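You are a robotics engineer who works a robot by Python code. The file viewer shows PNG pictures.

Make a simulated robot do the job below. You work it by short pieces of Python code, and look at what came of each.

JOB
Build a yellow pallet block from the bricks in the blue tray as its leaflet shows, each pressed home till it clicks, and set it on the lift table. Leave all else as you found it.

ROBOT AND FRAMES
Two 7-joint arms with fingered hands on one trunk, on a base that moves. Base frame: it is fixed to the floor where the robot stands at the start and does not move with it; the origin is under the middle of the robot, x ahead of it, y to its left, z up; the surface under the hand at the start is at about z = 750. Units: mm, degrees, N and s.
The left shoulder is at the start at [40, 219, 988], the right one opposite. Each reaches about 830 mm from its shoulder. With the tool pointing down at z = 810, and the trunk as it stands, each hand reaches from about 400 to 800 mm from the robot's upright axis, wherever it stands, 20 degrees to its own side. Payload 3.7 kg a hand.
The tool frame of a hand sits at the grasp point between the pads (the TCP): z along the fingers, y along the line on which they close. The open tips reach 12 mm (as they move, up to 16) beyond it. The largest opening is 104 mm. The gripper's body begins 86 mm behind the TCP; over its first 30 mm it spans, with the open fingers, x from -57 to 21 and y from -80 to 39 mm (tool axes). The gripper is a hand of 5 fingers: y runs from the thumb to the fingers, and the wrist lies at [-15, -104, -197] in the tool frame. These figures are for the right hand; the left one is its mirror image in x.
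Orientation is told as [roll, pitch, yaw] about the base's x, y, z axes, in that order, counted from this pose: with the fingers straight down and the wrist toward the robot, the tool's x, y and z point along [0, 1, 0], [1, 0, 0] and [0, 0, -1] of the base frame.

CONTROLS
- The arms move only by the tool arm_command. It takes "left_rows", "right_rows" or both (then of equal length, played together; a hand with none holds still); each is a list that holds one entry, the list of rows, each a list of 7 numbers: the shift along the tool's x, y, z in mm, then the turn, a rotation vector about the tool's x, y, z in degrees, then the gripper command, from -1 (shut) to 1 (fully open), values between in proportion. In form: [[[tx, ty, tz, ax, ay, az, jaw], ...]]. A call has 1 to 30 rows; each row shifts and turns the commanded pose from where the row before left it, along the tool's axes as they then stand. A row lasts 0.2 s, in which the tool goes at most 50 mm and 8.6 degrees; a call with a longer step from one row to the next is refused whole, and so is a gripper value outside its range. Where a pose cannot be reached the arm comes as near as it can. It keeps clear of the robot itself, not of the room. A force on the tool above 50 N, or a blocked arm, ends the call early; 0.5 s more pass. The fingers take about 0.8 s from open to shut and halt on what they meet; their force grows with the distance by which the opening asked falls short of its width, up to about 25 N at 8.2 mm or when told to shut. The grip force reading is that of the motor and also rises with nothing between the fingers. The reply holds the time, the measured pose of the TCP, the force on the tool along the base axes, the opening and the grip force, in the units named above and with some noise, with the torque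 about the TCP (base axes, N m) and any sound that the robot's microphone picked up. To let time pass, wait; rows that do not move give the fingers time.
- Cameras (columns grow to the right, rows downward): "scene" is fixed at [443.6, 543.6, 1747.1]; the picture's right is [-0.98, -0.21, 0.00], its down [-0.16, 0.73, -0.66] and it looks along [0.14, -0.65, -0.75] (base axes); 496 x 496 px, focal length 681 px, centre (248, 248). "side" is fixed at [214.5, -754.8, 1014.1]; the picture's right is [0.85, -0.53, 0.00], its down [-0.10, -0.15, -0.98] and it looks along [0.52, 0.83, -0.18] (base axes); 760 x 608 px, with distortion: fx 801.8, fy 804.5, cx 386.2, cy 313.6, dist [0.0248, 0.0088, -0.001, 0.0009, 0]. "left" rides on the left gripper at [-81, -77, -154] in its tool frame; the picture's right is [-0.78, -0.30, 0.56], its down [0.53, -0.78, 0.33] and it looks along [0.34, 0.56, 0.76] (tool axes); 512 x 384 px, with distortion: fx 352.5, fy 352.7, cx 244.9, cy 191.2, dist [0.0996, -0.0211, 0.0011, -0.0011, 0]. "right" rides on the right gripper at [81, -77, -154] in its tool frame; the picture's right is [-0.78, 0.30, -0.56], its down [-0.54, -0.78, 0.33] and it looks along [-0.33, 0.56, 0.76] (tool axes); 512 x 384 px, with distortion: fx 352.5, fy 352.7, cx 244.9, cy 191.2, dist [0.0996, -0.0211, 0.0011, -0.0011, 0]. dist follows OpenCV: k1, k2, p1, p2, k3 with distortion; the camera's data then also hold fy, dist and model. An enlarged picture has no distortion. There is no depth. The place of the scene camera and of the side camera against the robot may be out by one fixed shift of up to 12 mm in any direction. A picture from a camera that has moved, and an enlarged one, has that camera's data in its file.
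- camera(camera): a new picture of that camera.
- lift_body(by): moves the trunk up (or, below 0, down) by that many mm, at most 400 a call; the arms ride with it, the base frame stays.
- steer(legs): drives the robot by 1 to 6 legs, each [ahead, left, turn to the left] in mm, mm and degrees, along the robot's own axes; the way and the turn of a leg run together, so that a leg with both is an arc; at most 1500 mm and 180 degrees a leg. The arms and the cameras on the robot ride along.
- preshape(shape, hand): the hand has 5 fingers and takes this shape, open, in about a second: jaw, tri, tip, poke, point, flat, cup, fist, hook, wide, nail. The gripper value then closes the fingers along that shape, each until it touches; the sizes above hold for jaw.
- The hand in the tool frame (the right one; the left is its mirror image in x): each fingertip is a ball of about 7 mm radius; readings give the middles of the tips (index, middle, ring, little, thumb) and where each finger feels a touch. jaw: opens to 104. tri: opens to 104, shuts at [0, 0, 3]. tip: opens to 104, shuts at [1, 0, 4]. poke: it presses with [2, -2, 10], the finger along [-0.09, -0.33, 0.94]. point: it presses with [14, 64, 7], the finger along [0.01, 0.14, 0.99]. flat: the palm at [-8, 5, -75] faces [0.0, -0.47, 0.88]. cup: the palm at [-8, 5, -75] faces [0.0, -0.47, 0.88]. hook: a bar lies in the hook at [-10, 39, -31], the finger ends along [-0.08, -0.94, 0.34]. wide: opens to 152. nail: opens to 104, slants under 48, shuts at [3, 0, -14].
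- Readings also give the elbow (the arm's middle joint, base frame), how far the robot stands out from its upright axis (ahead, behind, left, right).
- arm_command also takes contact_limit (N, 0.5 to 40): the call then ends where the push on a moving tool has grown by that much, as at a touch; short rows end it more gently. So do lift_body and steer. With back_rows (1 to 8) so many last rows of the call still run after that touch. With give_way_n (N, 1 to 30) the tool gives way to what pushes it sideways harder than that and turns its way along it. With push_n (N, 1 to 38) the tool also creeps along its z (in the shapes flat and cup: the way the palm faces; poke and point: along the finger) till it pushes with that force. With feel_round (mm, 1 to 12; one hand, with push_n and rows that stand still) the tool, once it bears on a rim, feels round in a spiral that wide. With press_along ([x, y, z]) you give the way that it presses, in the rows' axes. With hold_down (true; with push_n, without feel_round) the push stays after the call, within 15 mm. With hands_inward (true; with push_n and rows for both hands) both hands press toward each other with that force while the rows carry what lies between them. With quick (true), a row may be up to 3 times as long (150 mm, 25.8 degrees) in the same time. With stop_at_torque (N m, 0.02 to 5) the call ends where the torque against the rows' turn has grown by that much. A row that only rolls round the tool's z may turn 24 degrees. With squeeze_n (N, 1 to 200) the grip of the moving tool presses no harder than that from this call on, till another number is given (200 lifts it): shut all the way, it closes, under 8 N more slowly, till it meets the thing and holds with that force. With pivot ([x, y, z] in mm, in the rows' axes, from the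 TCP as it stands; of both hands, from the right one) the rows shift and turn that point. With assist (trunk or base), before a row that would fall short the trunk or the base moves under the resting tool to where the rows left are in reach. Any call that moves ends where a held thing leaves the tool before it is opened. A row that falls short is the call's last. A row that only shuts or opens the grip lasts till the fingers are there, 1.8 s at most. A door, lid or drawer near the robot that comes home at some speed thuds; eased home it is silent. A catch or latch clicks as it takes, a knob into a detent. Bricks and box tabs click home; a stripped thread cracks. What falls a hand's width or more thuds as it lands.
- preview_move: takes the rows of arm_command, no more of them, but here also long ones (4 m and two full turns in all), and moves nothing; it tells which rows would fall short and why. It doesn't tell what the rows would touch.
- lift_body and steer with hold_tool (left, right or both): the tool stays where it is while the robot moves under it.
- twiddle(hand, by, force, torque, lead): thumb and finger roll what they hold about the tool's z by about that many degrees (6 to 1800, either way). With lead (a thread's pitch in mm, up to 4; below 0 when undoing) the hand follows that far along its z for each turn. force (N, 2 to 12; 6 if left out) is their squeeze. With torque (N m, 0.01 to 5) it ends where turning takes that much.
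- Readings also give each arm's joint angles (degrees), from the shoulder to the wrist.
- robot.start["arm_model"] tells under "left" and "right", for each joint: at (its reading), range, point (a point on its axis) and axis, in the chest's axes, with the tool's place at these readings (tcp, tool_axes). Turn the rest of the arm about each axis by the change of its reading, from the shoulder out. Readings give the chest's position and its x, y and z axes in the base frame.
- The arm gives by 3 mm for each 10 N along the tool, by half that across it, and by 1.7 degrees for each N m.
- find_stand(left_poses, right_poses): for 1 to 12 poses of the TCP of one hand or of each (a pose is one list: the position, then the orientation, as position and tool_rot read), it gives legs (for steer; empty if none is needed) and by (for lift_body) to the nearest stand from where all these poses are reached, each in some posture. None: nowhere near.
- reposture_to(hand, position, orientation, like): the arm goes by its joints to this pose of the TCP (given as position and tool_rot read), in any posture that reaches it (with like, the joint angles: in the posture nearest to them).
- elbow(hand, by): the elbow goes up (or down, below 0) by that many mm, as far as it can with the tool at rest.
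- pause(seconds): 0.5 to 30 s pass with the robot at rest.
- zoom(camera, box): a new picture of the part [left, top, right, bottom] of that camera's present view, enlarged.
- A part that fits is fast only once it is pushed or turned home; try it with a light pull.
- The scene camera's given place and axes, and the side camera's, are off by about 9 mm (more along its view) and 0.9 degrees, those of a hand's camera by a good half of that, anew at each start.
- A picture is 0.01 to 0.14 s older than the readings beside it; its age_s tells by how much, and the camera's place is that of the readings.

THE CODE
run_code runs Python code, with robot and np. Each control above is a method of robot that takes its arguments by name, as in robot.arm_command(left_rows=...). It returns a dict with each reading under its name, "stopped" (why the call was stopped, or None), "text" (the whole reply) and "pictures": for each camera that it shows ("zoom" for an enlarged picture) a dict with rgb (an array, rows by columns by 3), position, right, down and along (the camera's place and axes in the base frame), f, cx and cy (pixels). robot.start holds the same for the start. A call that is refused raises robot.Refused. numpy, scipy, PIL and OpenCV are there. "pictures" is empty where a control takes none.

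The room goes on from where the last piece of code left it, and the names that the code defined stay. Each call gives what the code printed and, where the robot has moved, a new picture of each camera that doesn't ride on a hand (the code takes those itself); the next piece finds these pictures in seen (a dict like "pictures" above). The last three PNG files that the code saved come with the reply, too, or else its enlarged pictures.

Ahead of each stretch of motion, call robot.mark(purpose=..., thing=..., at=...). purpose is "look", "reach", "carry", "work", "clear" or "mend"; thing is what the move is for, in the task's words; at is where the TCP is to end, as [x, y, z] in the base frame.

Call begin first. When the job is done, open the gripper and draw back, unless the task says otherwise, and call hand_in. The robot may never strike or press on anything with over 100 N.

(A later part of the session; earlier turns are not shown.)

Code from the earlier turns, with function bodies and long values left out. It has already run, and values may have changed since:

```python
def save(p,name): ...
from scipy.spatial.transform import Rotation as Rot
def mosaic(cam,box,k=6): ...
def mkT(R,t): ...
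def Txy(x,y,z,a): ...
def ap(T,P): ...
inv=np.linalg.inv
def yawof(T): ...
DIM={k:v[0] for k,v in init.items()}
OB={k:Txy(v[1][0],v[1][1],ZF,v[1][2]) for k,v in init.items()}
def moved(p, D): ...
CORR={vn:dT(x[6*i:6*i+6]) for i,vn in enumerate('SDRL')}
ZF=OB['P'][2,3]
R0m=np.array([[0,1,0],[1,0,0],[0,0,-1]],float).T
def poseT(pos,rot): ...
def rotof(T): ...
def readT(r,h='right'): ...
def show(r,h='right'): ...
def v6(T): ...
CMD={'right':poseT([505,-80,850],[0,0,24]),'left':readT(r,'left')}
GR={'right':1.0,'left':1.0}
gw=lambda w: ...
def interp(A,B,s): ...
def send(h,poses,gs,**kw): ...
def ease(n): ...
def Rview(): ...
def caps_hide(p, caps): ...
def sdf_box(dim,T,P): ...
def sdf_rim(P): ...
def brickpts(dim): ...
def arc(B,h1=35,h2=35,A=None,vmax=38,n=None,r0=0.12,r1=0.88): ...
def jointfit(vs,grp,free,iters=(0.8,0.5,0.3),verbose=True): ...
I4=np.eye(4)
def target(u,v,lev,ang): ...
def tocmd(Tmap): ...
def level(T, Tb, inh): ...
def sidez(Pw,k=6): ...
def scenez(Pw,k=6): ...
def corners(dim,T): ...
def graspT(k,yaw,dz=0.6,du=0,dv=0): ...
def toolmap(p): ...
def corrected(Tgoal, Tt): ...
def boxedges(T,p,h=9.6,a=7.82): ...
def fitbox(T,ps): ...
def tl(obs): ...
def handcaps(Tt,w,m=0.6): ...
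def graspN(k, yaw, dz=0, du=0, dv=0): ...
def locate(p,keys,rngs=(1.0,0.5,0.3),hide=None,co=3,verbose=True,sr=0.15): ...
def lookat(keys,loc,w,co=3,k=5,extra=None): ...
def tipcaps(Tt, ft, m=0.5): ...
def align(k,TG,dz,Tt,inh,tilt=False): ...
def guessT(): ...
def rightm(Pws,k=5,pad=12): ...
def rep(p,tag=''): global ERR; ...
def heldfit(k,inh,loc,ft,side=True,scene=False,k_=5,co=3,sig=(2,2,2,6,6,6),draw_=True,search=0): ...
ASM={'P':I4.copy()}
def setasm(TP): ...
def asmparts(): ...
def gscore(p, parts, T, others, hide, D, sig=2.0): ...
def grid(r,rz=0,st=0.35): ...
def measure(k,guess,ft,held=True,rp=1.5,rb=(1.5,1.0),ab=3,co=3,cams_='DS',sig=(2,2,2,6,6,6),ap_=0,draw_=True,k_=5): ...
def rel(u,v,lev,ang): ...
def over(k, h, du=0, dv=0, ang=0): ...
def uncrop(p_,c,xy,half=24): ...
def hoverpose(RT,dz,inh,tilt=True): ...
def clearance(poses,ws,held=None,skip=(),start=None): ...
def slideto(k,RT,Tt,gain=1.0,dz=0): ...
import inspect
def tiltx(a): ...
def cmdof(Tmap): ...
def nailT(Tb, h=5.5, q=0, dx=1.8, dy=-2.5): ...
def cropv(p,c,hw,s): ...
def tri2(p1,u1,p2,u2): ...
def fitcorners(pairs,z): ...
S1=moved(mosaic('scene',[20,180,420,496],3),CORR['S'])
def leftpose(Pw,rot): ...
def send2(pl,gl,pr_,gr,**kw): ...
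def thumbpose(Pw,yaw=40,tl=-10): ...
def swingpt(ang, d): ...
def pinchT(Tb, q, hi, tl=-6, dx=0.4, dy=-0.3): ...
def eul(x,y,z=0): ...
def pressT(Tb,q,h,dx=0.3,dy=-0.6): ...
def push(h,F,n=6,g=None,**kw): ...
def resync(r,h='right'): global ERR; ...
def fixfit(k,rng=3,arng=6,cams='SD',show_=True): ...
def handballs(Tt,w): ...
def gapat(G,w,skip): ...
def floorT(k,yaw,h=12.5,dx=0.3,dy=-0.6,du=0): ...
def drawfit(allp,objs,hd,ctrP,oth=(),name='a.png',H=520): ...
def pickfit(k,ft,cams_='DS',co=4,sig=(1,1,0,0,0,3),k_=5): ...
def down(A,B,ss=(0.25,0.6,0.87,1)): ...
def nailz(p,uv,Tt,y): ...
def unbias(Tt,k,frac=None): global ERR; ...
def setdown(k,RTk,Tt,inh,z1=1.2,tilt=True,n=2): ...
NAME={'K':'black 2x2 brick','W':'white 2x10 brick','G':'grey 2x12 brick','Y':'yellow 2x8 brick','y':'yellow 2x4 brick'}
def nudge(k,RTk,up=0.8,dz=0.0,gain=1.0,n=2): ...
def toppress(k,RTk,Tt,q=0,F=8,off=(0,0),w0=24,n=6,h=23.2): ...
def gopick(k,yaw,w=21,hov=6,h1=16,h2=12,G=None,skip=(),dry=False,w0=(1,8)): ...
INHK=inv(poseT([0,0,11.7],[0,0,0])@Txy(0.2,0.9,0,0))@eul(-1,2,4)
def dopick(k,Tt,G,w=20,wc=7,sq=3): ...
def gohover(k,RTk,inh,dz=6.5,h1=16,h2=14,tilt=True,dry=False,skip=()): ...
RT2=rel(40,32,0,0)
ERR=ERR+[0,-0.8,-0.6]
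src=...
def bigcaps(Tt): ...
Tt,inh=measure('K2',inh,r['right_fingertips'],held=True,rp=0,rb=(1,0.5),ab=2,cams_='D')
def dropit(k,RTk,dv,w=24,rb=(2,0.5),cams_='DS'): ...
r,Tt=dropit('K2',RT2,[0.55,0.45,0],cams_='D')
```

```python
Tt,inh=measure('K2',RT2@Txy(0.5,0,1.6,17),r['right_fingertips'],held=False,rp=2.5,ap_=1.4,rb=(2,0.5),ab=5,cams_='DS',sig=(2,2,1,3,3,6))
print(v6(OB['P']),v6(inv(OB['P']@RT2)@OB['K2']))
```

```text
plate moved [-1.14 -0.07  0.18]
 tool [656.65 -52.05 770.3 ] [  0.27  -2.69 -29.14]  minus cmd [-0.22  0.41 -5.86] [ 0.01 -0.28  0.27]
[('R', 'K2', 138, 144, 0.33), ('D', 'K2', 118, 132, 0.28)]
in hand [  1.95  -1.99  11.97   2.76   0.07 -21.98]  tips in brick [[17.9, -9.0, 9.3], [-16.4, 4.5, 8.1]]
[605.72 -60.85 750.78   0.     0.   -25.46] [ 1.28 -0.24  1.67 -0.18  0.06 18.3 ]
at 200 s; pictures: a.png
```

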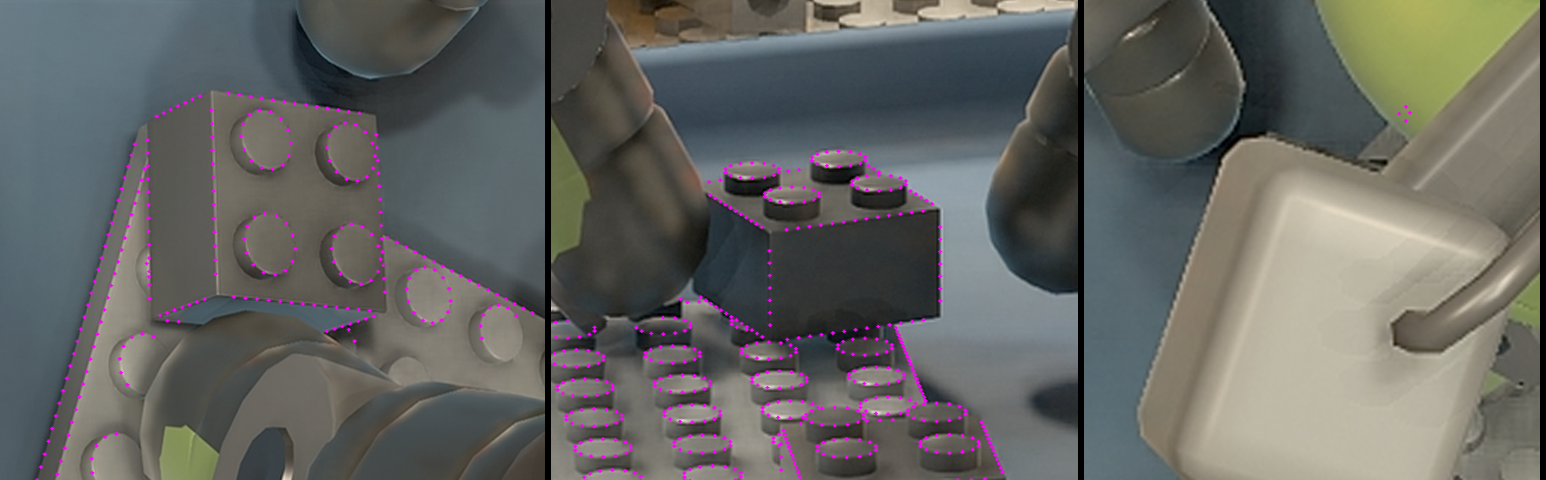

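```python
IDX=np.array([0.3,22.3,3.9])
def indexpose(Pw,yaw,tl=10):
    T=poseT([0,0,0],[0,0,yaw])@tiltx(tl);T[:3,3]=Pw-T[:3,:3]@IDX;return T
Tb0=Txy(*OB['K2'][:3,3],yawof(OB['K2']))
G=indexpose(ap(Tb0,np.array([7.9+7.1+3,-5.5,6.5])),-27)
A=CMD['right'];B=corrected(G,Tt);print(B[:3,3]-A[:3,3])
robot.mark(purpose='mend',thing=NAME['K'],at=G[:3,3].tolist())
U=Txy(0,0,3,0)@A
ps=[U,Txy(0,0,2,0)@interp(U,B,.4),Txy(0,0,1,0)@interp(U,B,.8),B,B];ws=[24,29,30,30,30]
print(clearance(ps,ws))
r=send('right',ps,[gw(w) for w in ws]);print(r['right_fingertips'])
Tt,inh=measure('K2',inv(OB['P'])@OB['K2'],r['right_fingertips'],held=False,rp=1.5,ap_=0.7,rb=(1.5,0.5),ab=5,cams_='D',sig=(2,2,1,3,3,6))
print(v6(OB['P']),v6(inv(OB['P']@RT2)@OB['K2']))
```

```text
[-2.2   4.14  2.18]
[(-0.8, 'P'), (2.3, 'P'), (3.4, 'K2'), (2.6, 'K2'), (2.6, 'K2')]
t 202.0 pos [653.7, -49.2, 771.8] rot [0.1, 10.0, -27.0] F [0.3, 0.5, -0.4] Tq [0.02, -0.02, 0.0] w 27.6 gf 0.1 stopped: None
    {"right joints allow a turn about the tool's z of": [60.0, -120.0]}
[[0.2, 20.6, 4.2], [-8.7, -4.0, -47.2], [-24.8, -6.1, -54.8], [-36.4, -7.4, -62.0], [0.2, -23.5, 3.1]]
plate moved [-0.23  0.1   0.15]
 tool [655.59 -48.78 772.07] [  0.14  10.05 -27.01]  minus cmd [ 0.91 -0.46 -6.27] [ 0.21 -0.23  0.27]
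[('R', 'K2', 152, 155, 0.34), ('D', 'K2', 127, 141, 0.25)]
in hand [ -0.24   3.15  13.49  -9.77  -2.25 -20.07]  tips in brick [[17.8, -6.1, 6.1], [-22.8, 8.7, 14.8]]
[605.55 -60.67 750.78   0.     0.   -25.31] [ 1.26 -0.28  1.64 -0.34  0.16 18.44]
at 202 s; pictures: scene, side, a.png
```

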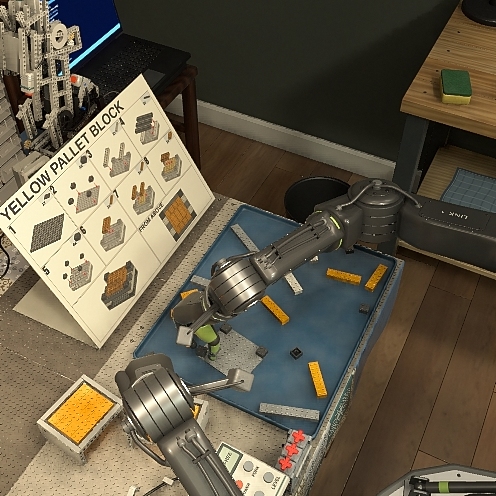

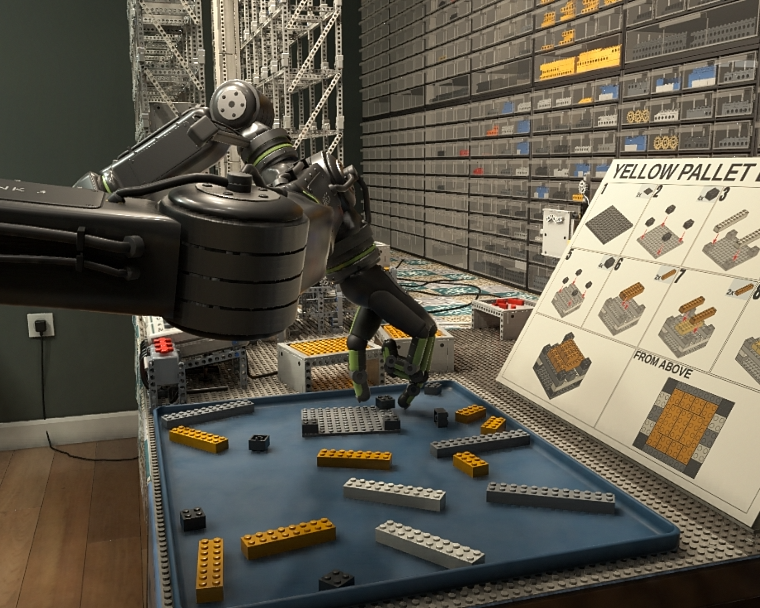

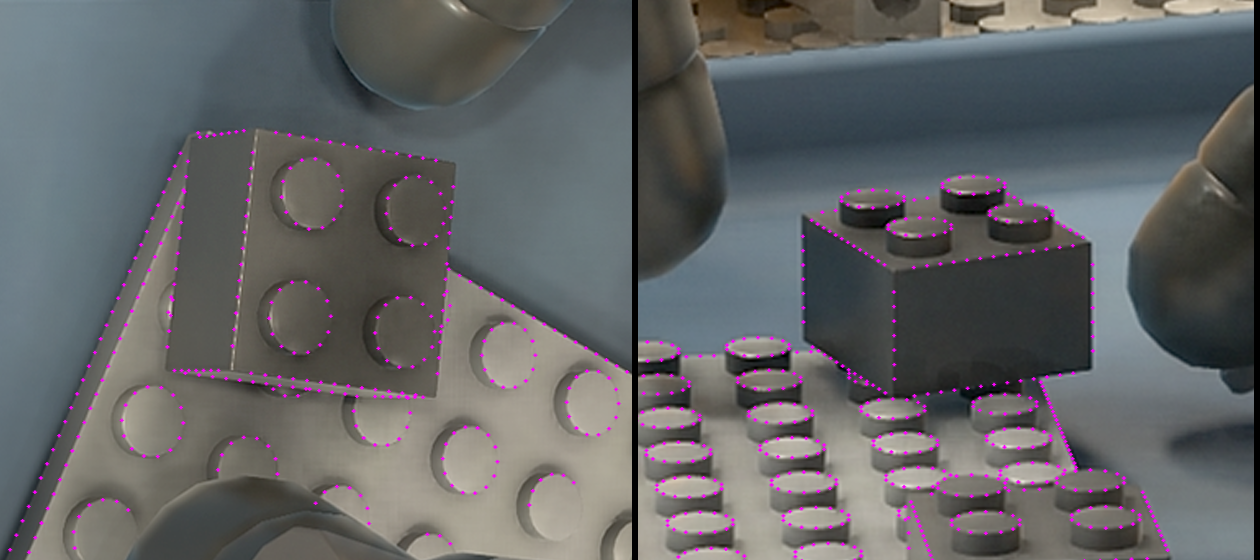

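```python
IDX=np.array([0.2,21.0,4.1]);TG=OB['P']@RT2
def ipose(xy): 
    T=Tt.copy();T[:3,3]=ap(TG,np.array([xy[0],xy[1],7.8]))-T[:3,:3]@IDX;return corrected(T,Tt)
ps=[ipose(p) for p in[(19.3,-2.0),(17.8,-2.5),(16.9,-3.3),(16.0,-4.2),(15.5,-4.7),(15.5,-4.7)]]
robot.mark(purpose='mend',thing=NAME['K'],at=ps[-1][:3,3].tolist())
r=send('right',ps,gw(30));print(r['right_fingertips'])
Tt,inh=measure('K2',RT2@Txy(0.2,-0.3,1.6,4),r['right_fingertips'],held=False,rp=1.5,ap_=0.7,rb=(1.5,0.5),ab=8,cams_='D',sig=(2,2,1,3,3,6))
print(v6(OB['P']),v6(inv(OB['P']@RT2)@OB['K2']))
```

```text
t 203.3 pos [647.2, -49.4, 773.2] rot [0.1, 9.9, -27.0] F [0.5, -0.3, 0.0] Tq [-0.04, 0.0, -0.02] w 27.8 gf 0.1 stopped: None
    {"right joints allow a turn about the tool's z of": [70.0, -120.0]}
[[-0.5, 22.3, 3.4], [-8.7, -4.0, -47.2], [-24.8, -6.1, -54.8], [-36.4, -7.4, -62.0], [0.2, -23.5, 3.1]]
plate moved [-0.04 -0.2  -0.02]
 tool [648.04 -50.49 772.81] [  0.12  10.01 -27.  ]  minus cmd [-0.31 -0.44 -5.55] [ 0.19 -0.26  0.28]
[('R', 'K2', 152, 155, 0.36), ('D', 'K2', 128, 139, 0.33)]
in hand [  6.06   6.74  13.61  -9.98  -1.62 -16.21]  tips in brick [[14.6, -11.1, 7.3], [-28.5, 2.2, 15.6]]
[605.44 -60.84 750.78   0.     0.   -25.32] [-1.1   1.35  1.66 -0.08 -0.05 14.57]
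at 203 s; pictures: scene, side, a.png
```

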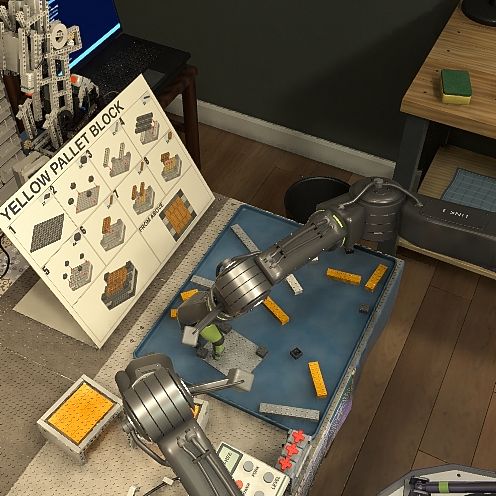

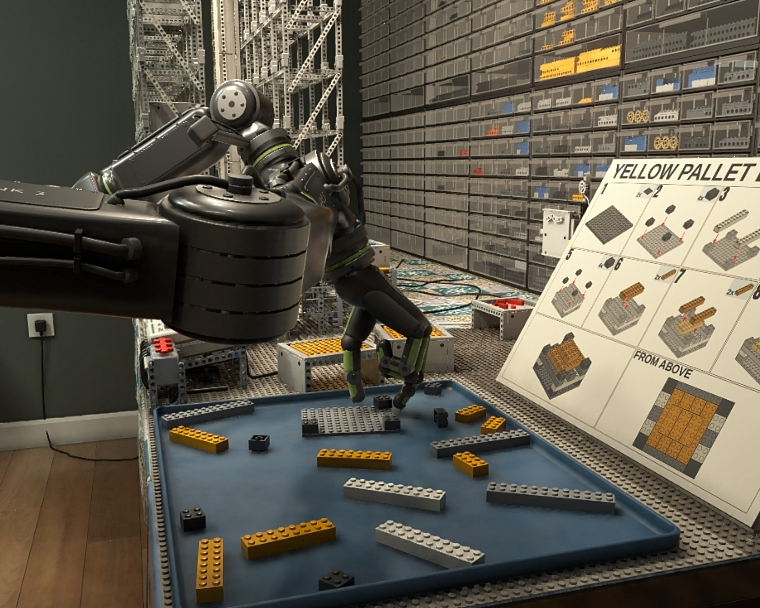

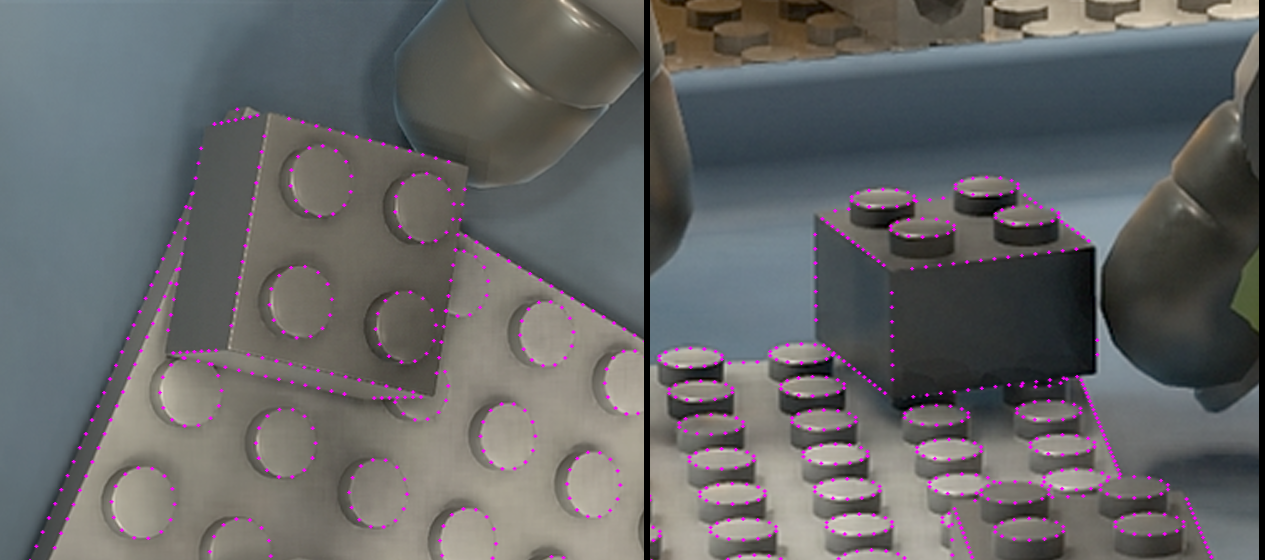

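```python
def pinchT2(Tb,q,ht,tl=5,dx=0.3,dy=-0.6):
    # as pinchT, but ht = height of the thumb centre
    T=Tb@Txy(0,0,0,q)@mkT(R0m,[0,0,0])@tiltx(tl)
    ci=np.array([dx,-12+dy,3.1]);cm=np.array([dx,dy,3.5])
    n=Tb[:3,2];p=Tb[:3,3]-T[:3,:3]@cm
    p=p+n*(ht-n@(p+T[:3,:3]@ci-Tb[:3,3]));T[:3,3]=p;return T
Tb0=Txy(*OB['K2'][:2,3],ZF+4.87,yawof(OB['K2'])-3.5)
G=pinchT2(Tb0,0,9.6,tl=4);A=CMD['right'];B=corrected(G,Tt);print(B[:3,3]-A[:3,3],rotof(G))
robot.mark(purpose='mend',thing=NAME['K'],at=G[:3,3].tolist())
M=interp(A,B,.45);M[:3,3]+=OB['P'][:3,0]*2+[0,0,1]
ps=[M,Txy(0,0,0.6,0)@interp(A,B,.85),B,B];ws=[30,27,23,23]
print(clearance(ps,ws))
r=send('right',ps,[gw(w) for w in ws]);print(r['right_fingertips'])
Tt,inh=measure('K2',inv(OB['P'])@OB['K2'],r['right_fingertips'],held=False,rp=1.0,rb=(1.5,0.5),ab=5,cams_='D',sig=(2,2,1,3,3,6))
print(v6(OB['P']),v6(inv(OB['P']@RT2)@OB['K2']))
```

```text
[ 7.31  2.98 -2.73] [ -0.     4.   -14.25]
[(1.1, 'K2'), (2.5, 'P'), (0.9, 'P'), (0.9, 'P')]
t 204.6 pos [653.8, -47.1, 770.8] rot [-0.1, 4.3, -14.2] F [0.6, 0.7, -0.2] Tq [-0.03, 0.03, 0.0] w 24.1 gf 0.0 stopped: None
    {"right joints allow a turn about the tool's z of": [70.0, -120.0]}
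[[-0.2, 18.0, 3.5], [-8.7, -4.0, -47.2], [-25.6, -6.9, -55.6], [-35.6, -9.1, -62.1], [-0.8, -18.6, 2.9]]
plate moved [0.01 0.13 0.01]
 tool [655.45 -47.3  770.17] [ -0.04   4.22 -14.24]  minus cmd [-0.21 -0.24 -5.45] [ 0.12 -0.04  0.29]
[('R', 'K2', 143, 145, 0.35), ('D', 'K2', 116, 133, 0.34)]
in hand [ 0.28 -0.08 11.93 -4.1  -0.14 -3.55]  tips in brick [[18.6, -1.6, 7.1], [-17.9, 0.0, 10.3]]
[605.5  -60.72 750.78   0.     0.   -25.32] [-1.21  1.39  1.68 -0.06  0.11 14.63]
at 205 s; pictures: scene, side, a.png
```

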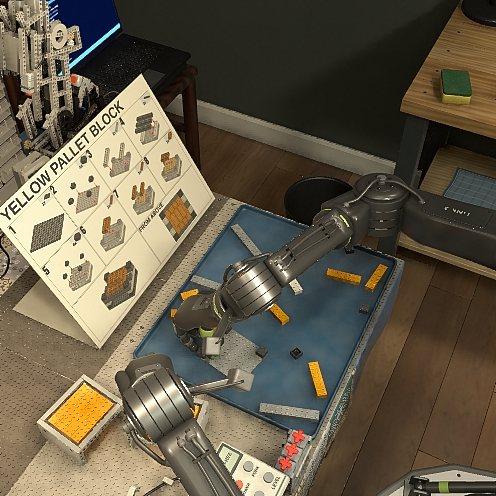

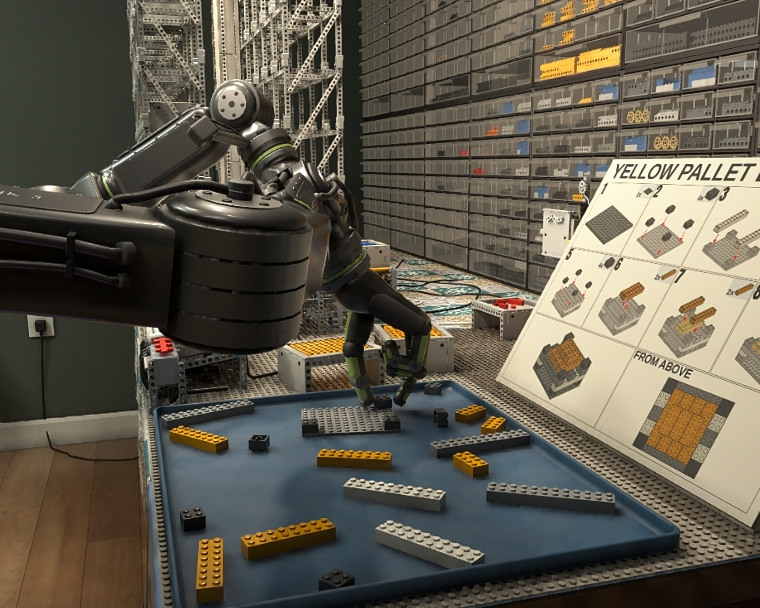

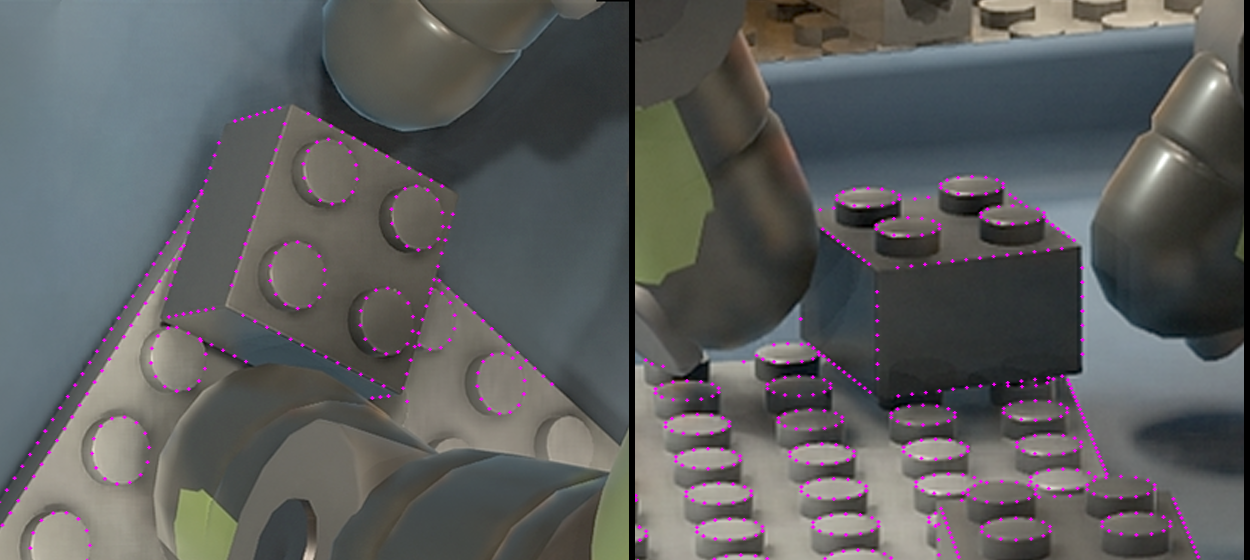

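```python
A=CMD['right'];B=Txy(*(OB['K2'][:3,:3]@[0,0.8,-0.5]),0)@A
robot.mark(purpose='mend',thing=NAME['K'],at=B[:3,3].tolist())
r=send('right',[B,B,B],[gw(23),gw(23),gw(7)],squeeze_n=3);print(r['right_fingertips'])
inh=INHK.copy();C_=hoverpose(RT2,4.2,inh);U=Txy(0,0,3.2,0)@B
r=send('right',[interp(B,U,.5),U,interp(U,C_,.35),interp(U,C_,.8),C_,C_],gw(7));print(r['right_fingertips'])
Tt,inh=measure('K2',inh,r['right_fingertips'],held=True,rp=1.5,ap_=0.7,rb=(2,0.7),ab=4,cams_='D')
print(v6(OB['P']),v6(inv(OB['P']@RT2)@OB['K2']))
```

```text
t 206.1 pos [654.8, -47.3, 769.6] rot [-0.1, 4.3, -14.2] F [0.3, 0.6, 1.4] Tq [-0.03, -0.02, -0.03] w 8.0 gf 2.8 stopped: None
    {'left_mean force': [-0.22, -0.03, -0.15], 'right_mean force': [-0.05, -0.55, 0.52], "right joints allow a turn about the tool's z of": [60.0, -120.0]}
[[0.8, 10.5, 4.0], [-7.5, -3.0, -48.8], [-24.6, -7.3, -56.8], [-35.9, -8.6, -64.6], [-0.5, -10.9, 2.7]]
t 207.8 pos [655.0, -49.3, 771.5] rot [1.2, -2.0, -29.1] F [0.6, 0.2, 0.4] Tq [-0.03, -0.02, 0.04] w 4.3 gf 1.0 stopped: None
    {'right_touch': [[0.6, 6.9, 4.1], None, None, None, [0.3, -8.2, 3.3]], "right joints allow a turn about the tool's z of": [60.0, -150.0]}
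[[0.7, 10.9, 4.1], [-8.6, -3.4, -49.8], [-24.5, -7.6, -59.0], [-35.9, -8.6, -64.6], [-0.5, -10.9, 2.7]]
plate moved [-0.01  0.07  0.  ]
 tool [656.16 -48.96 771.8 ] [  1.27  -2.05 -29.14]  minus cmd [ 0.43 -0.34 -6.17] [ 0.13 -0.12  0.21]
[('R', 'K2', 76, 76, 0.38), ('D', 'K2', 71, 76, 0.43)]
in hand [ 0.09  0.46 10.99  2.7   0.5  -2.23]  tips in brick [[10.1, 0.3, 7.4], [-11.7, -0.1, 7.8]]
[605.53 -60.66 750.78   0.     0.   -25.31] [ 2.01  0.32  4.24  1.75  0.57 -1.53]
at 208 s; pictures: scene, side, a.png
```

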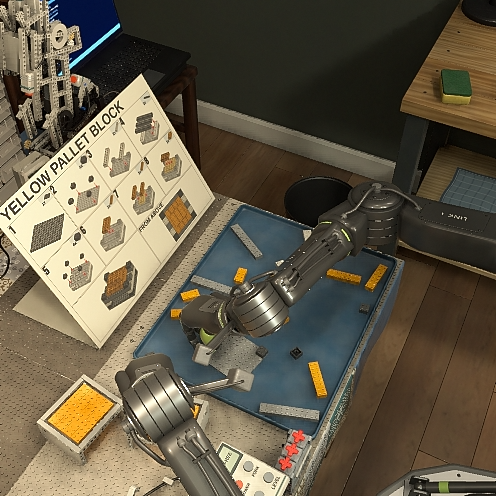

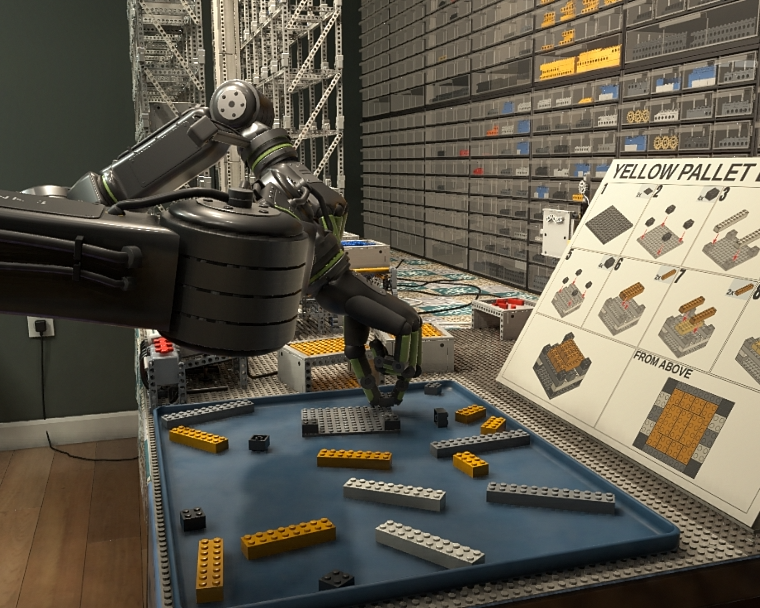

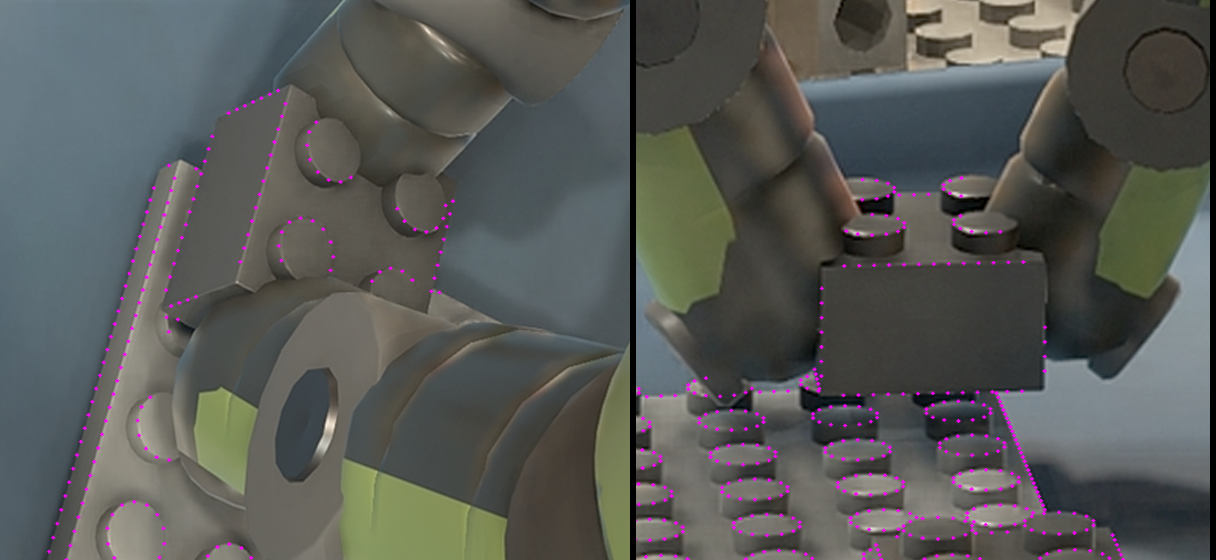

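```python
TG=OB['P']@RT2;d=TG[:3,:3]@np.array([-1.4,-0.3,0.2]);A=CMD['right'];B=Txy(*d,0)@A
robot.mark(purpose='carry',thing=NAME['K'],at=B[:3,3].tolist())
r=send('right',[interp(A,B,.7),B,B],GR['right'])
Tt,inh=measure('K2',inh,r['right_fingertips'],held=True,rp=0,rb=(1,0.5),ab=2,cams_='D')
print(v6(OB['P']),v6(inv(OB['P']@RT2)@OB['K2']))
```

```text
t 208.9 pos [653.8, -50.8, 772.8] rot [1.2, -2.0, -29.1] F [0.4, -0.1, 0.4] Tq [0.0, 0.05, 0.02] w 7.5 gf 2.7 stopped: None
    {'right_touch': [[1.0, 8.3, 4.5], None, None, None, [0.4, -8.1, 3.1]], "right joints allow a turn about the tool's z of": [60.0, -150.0]}
plate moved [ 0.01  0.01 -0.01]
 tool [654.91 -49.41 772.3 ] [  1.22  -2.03 -29.07]  minus cmd [ 0.58 -1.11 -5.87] [ 0.08 -0.1   0.29]
[('R', 'K2', 71, 74, 0.35), ('D', 'K2', 67, 76, 0.46)]
in hand [ 0.53  0.26 10.2   2.84  1.16 -2.8 ]  tips in brick [[10.1, 0.3, 6.7], [-11.6, -0.3, 7.0]]
[605.54 -60.65 750.78   0.     0.   -25.32] [ 0.85 -0.19  5.54  2.35  0.71 -0.87]
at 209 s; pictures: scene, side, a.png
```

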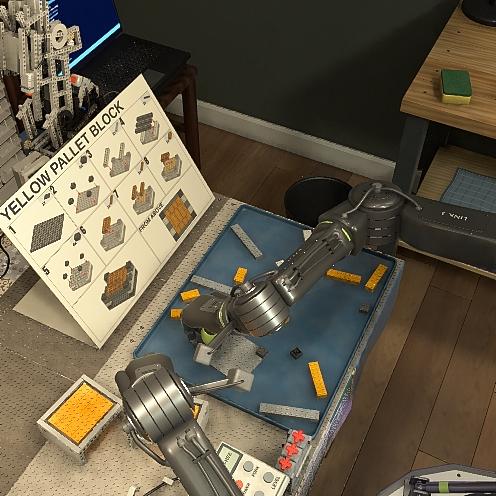

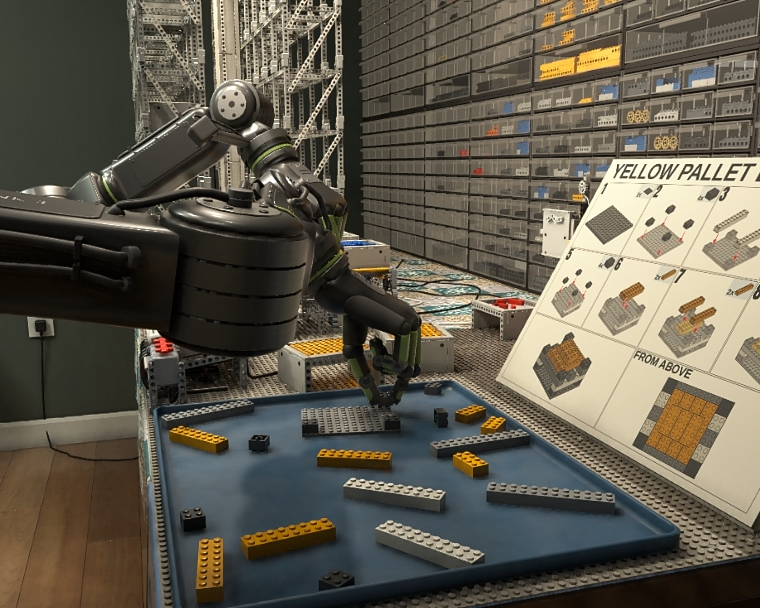

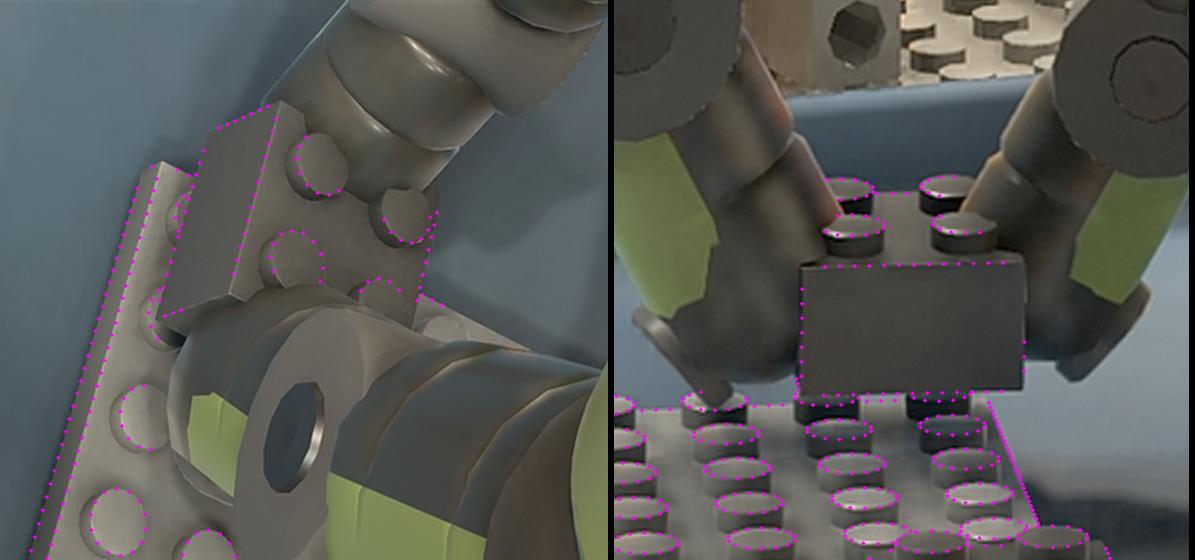

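```python
r,Tt=dropit('K2',RT2,[0,0,0],cams_='D')
```

```text
t 210.1 pos [653.8, -50.8, 772.7] rot [1.2, -2.0, -29.1] F [-0.3, -0.1, -0.1] Tq [-0.05, -0.01, 0.0] w 24.5 gf 0.0 stopped: None
    {'left_mean force': [0.2, -0.03, 0.2], 'right_mean force': [0.14, -0.08, 0.33], "right joints allow a turn about the tool's z of": [60.0, -150.0]}
plate moved [ 0.01 -0.17 -0.  ]
 tool [654.8  -49.57 772.21] [  1.28  -1.97 -29.1 ]  minus cmd [ 0.47 -1.28 -5.97] [ 0.14 -0.05  0.25]
[('R', 'K2', 153, 155, 0.32), ('D', 'K2', 132, 146, 0.34)]
in hand [ 0.34 -0.38 13.94  4.21 -2.31 -7.4 ]  tips in brick [[18.7, -3.2, 11.0], [-20.8, 1.8, 9.7]]
[605.48 -60.81 750.78   0.     0.   -25.33] [ 0.28 -0.28  1.68 -1.1   2.19  3.66]
at 210 s; pictures: scene, side, a.png
```

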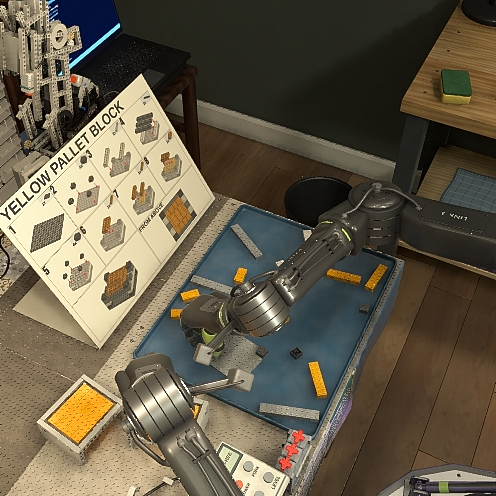

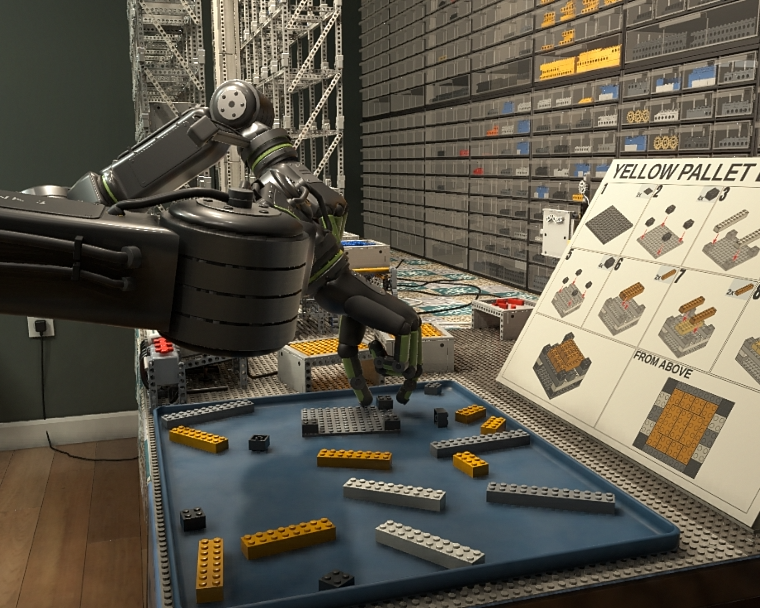

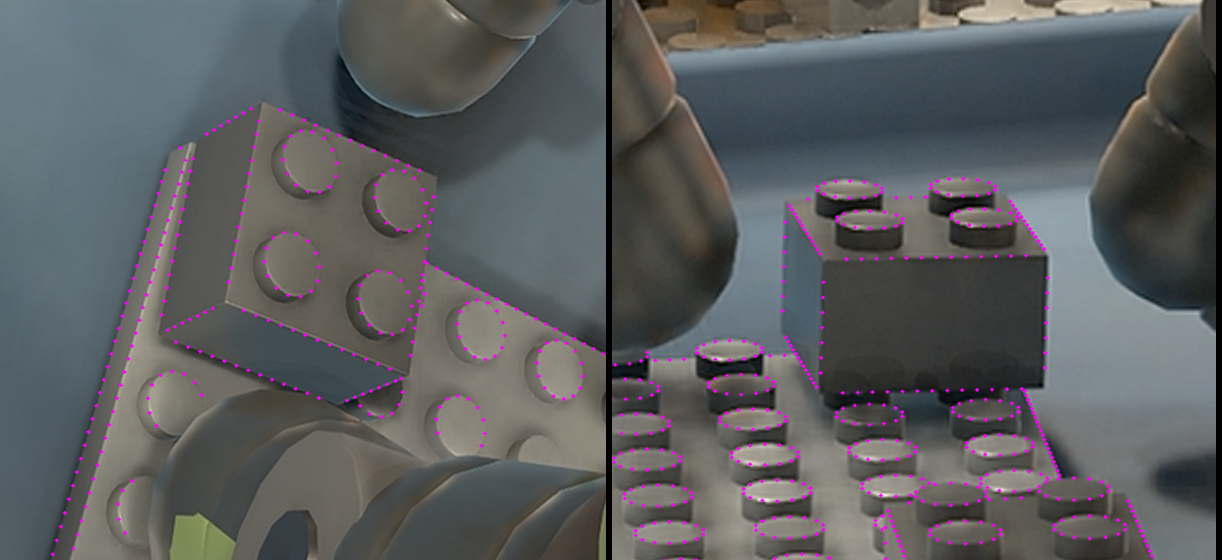

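```python
def toppress(k,RTk,Tt,q=0,F=14,off=(0,0),w0=24,n=8,h=23.2,twist=0,dx=0.8,dy=-1.0):
    TG=OB['P']@RTk@Txy(off[0],off[1],0,0)
    A=CMD['right'];U=corrected(pressT(TG,q,h+2.5,dx=dx,dy=dy),Tt);B=corrected(pressT(TG,q,h,dx=dx,dy=dy),Tt)
    robot.mark(purpose='work',thing=NAME[k[0]],at=B[:3,3].tolist())
    an=np.degrees(Rot.from_matrix(A[:3,:3].T@U[:3,:3]).magnitude());ss=(0.3,0.75,1) if an<17 else ease(int(an/6)+1)
    ps=[]
    for s in ss:
        T=interp(A,U,s);T[2,3]=A[2,3]+(U[2,3]-A[2,3])*min(1,s*1.25);ps.append(T)
    r=send('right',ps+[U,B],[gw(w0)]*(len(ps)-1)+[gw(14),gw(1),gw(1)],squeeze_n=3)
    rows=[[0,0,0,0,0,twist/4 if 1<=i<5 else 0,gw(1)] for i in range(n)]
    r=robot.arm_command(right_rows=[rows],push_n=F);show(r);CMD['right']=CMD['right']@Txy(0,0,0,twist);resync(r);return r
def resync(r,h='right'):
    global ERR
    T=readT(r,h);F=max(r.get(h+'_mean force',r[h+'_contact_force'])[2],r[h+'_contact_force'][2]*0.8,0);T[2,3]-=0.6*F
    if np.degrees(Rot.from_matrix(T[:3,:3].T@CMD[h][:3,:3]).magnitude())<1.5: T[:3,:3]=CMD[h][:3,:3]
    CMD[h]=T
    if h=='right':
        ERR=np.array([1.0,0.0,0.6*F]);globals()['FLAST']=F
def checkseat(k,RTk,r,cams_='DS'):
    Tt,inh=measure(k,RTk,r['right_fingertips'],held=False,rp=2.0,ap_=2.8,rb=(1,0.5),ab=1,sig=(1,1,1,2,2,2),cams_=cams_)
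    print(v6(OB['P']),'SEAT',v6(inv(OB['P']@RTk)@OB[k]));return Tt
r=toppress('K2',RT2,Tt,q=-10,twist=6);print(r['right_fingertips'])
Tt=checkseat('K2',RT2,r,'D')
```

```text
t 212.3 pos [653.3, -48.7, 780.2] rot [-0.4, -0.2, -35.3] F [0.1, -1.3, -0.1] Tq [-0.01, -0.02, 0.01] w 0.3 gf 2.9 stopped: None
    {"right joints allow a turn about the tool's z of": [50.0, -150.0]}
t 214.5 pos [654.4, -50.4, 773.8] rot [0.2, -0.8, -41.5] F [0.1, 0.0, 14.3] Tq [0.0, -0.09, 0.0] w 0.3 gf 2.7 stopped: None
    {'left_mean force': [-0.17, 0.07, 0.25], 'right_mean force': [0.5, -0.35, 13.92], 'right_touch': [[4.6, 4.2, 6.6], None, None, None, [0.0, -3.0, 6.7]], "right joints allow a turn about the tool's z of": [40.0, -150.0], 'heard': 'click'}
[[3.4, 1.0, 3.0], [-9.3, -3.2, -50.9], [-24.9, -5.4, -58.1], [-36.1, -7.2, -64.8], [-0.8, -8.2, 3.8]]
plate moved [-1.46  0.65 -0.03]
 tool [656.43 -49.73 773.41] [  0.19  -0.56 -41.58]  minus cmd [2.03 0.67 7.96] [ 0.35 -0.59 -0.  ]
[('R', 'K2', 21, 36, 0.35), ('D', 'K2', 20, 45, 0.17)]
in hand [  0.4   -1.82  16.92   0.43  -1.   -15.14]  tips in brick [[3.4, 1.9, 14.0], [-6.6, 0.3, 13.1]]
[604.44 -59.6  750.78   0.     0.   -25.36] SEAT [ 1.66 -0.09 -0.12 -0.89 -0.03 -1.09]
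at 214 s; pictures: scene, side, a.png
```

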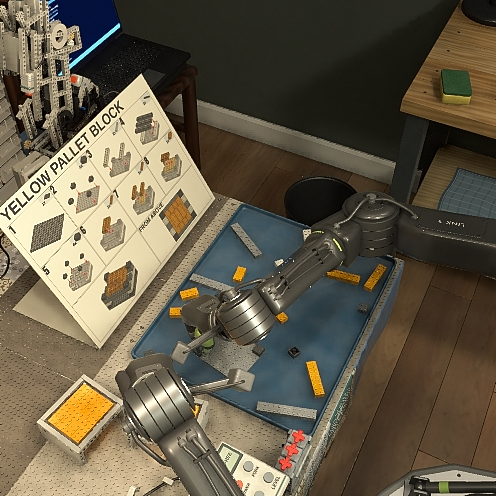

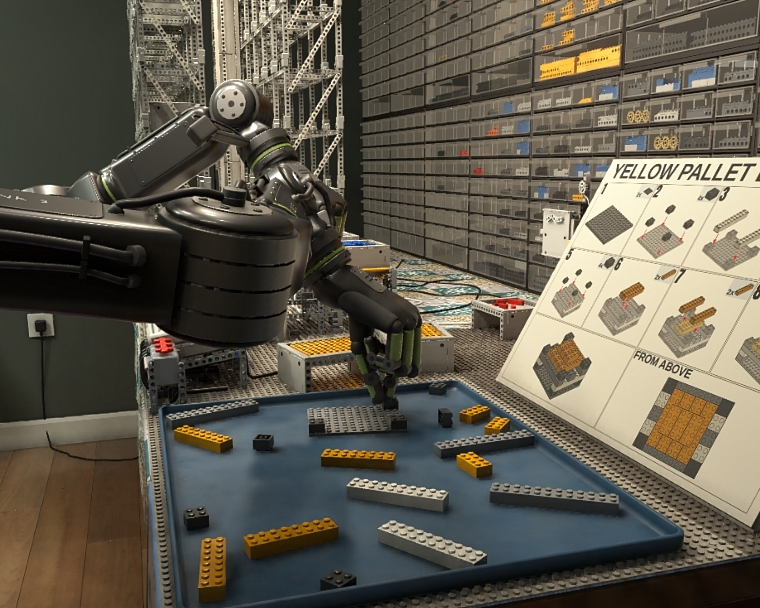

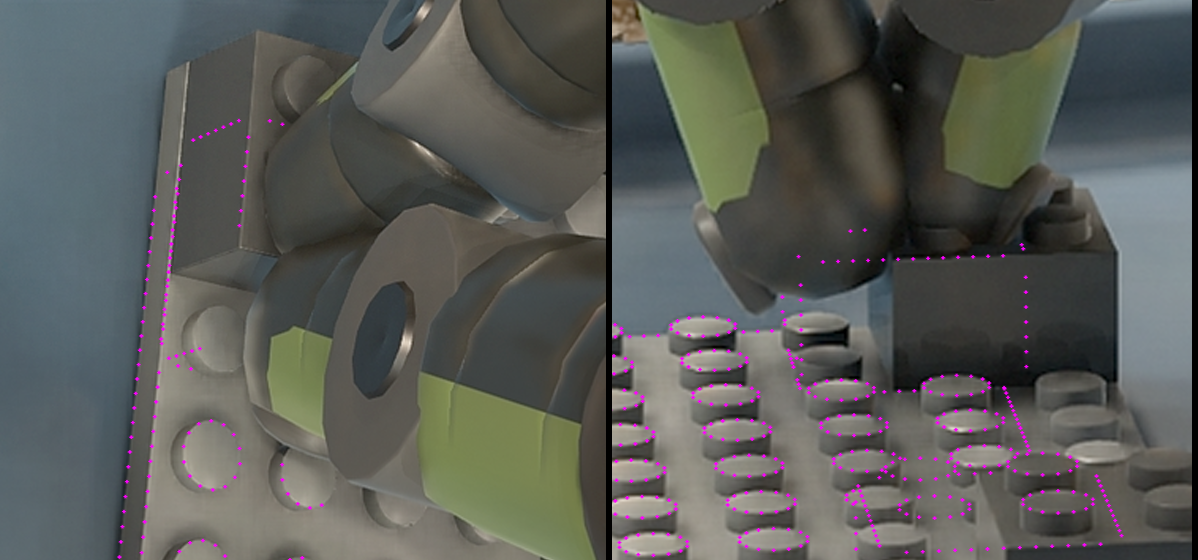

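```python
A=CMD['right'];U=Txy(0,0,8.4+22,0)@A@Txy(0,0,0,-14)
robot.mark(purpose='clear',thing=NAME['K'],at=U[:3,3].tolist())
r=send('right',[Txy(0,0,9,0)@A,interp(A,U,.65),interp(A,U,.9),U],[gw(1),gw(1),gw(10),gw(21)])
ERR=np.array([1.5,0.5,0.]);ASM['K2']=RT2
S1=moved(mosaic('scene',[110,180,420,460],4),CORR['S']);D1=moved(mosaic('side',[140,370,700,608],3),CORR['D'])
LOOSE=[k for k in OB if k not in ASM]
def trayshift(keys,views,rng=9,step=1.0):
    D=grid(rng,step);D=D[np.abs(D[:,2])<1e-6] if (np.abs(D[:,2])>1e-6).any() else D;out={}
    for k in keys:
        sc=sum(np.concatenate([gscore(p,[(DIM[k],I4)],OB[k],[],None,D[i:i+150])[0] for i in range(0,len(D),150)]) for p in views);out[k]=D[sc.argmax()]
        print(k,OB[k][:2,3].round(0),D[sc.argmax()],round(sc.max()/np.median(sc),2))
    return out
sh=trayshift([k for k in LOOSE if k not in('K5',)],[S1,D1])
save(S1,'s.png');save(D1,'d.png')
```

```text
Traceback (most recent call last):
  File "code139", line 3, in <module>
    r=send('right',[Txy(0,0,9,0)@A,interp(A,U,.65),interp(A,U,.9),U],[gw(1),gw(1),gw(10),gw(21)])
  File "code19", line 18, in send
    r=robot.arm_command(**{h+'_rows':[rows]},**kw)
Refused: row 2 steps farther than a row can; nothing moved
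at 214 s; pictures: scene, side
```

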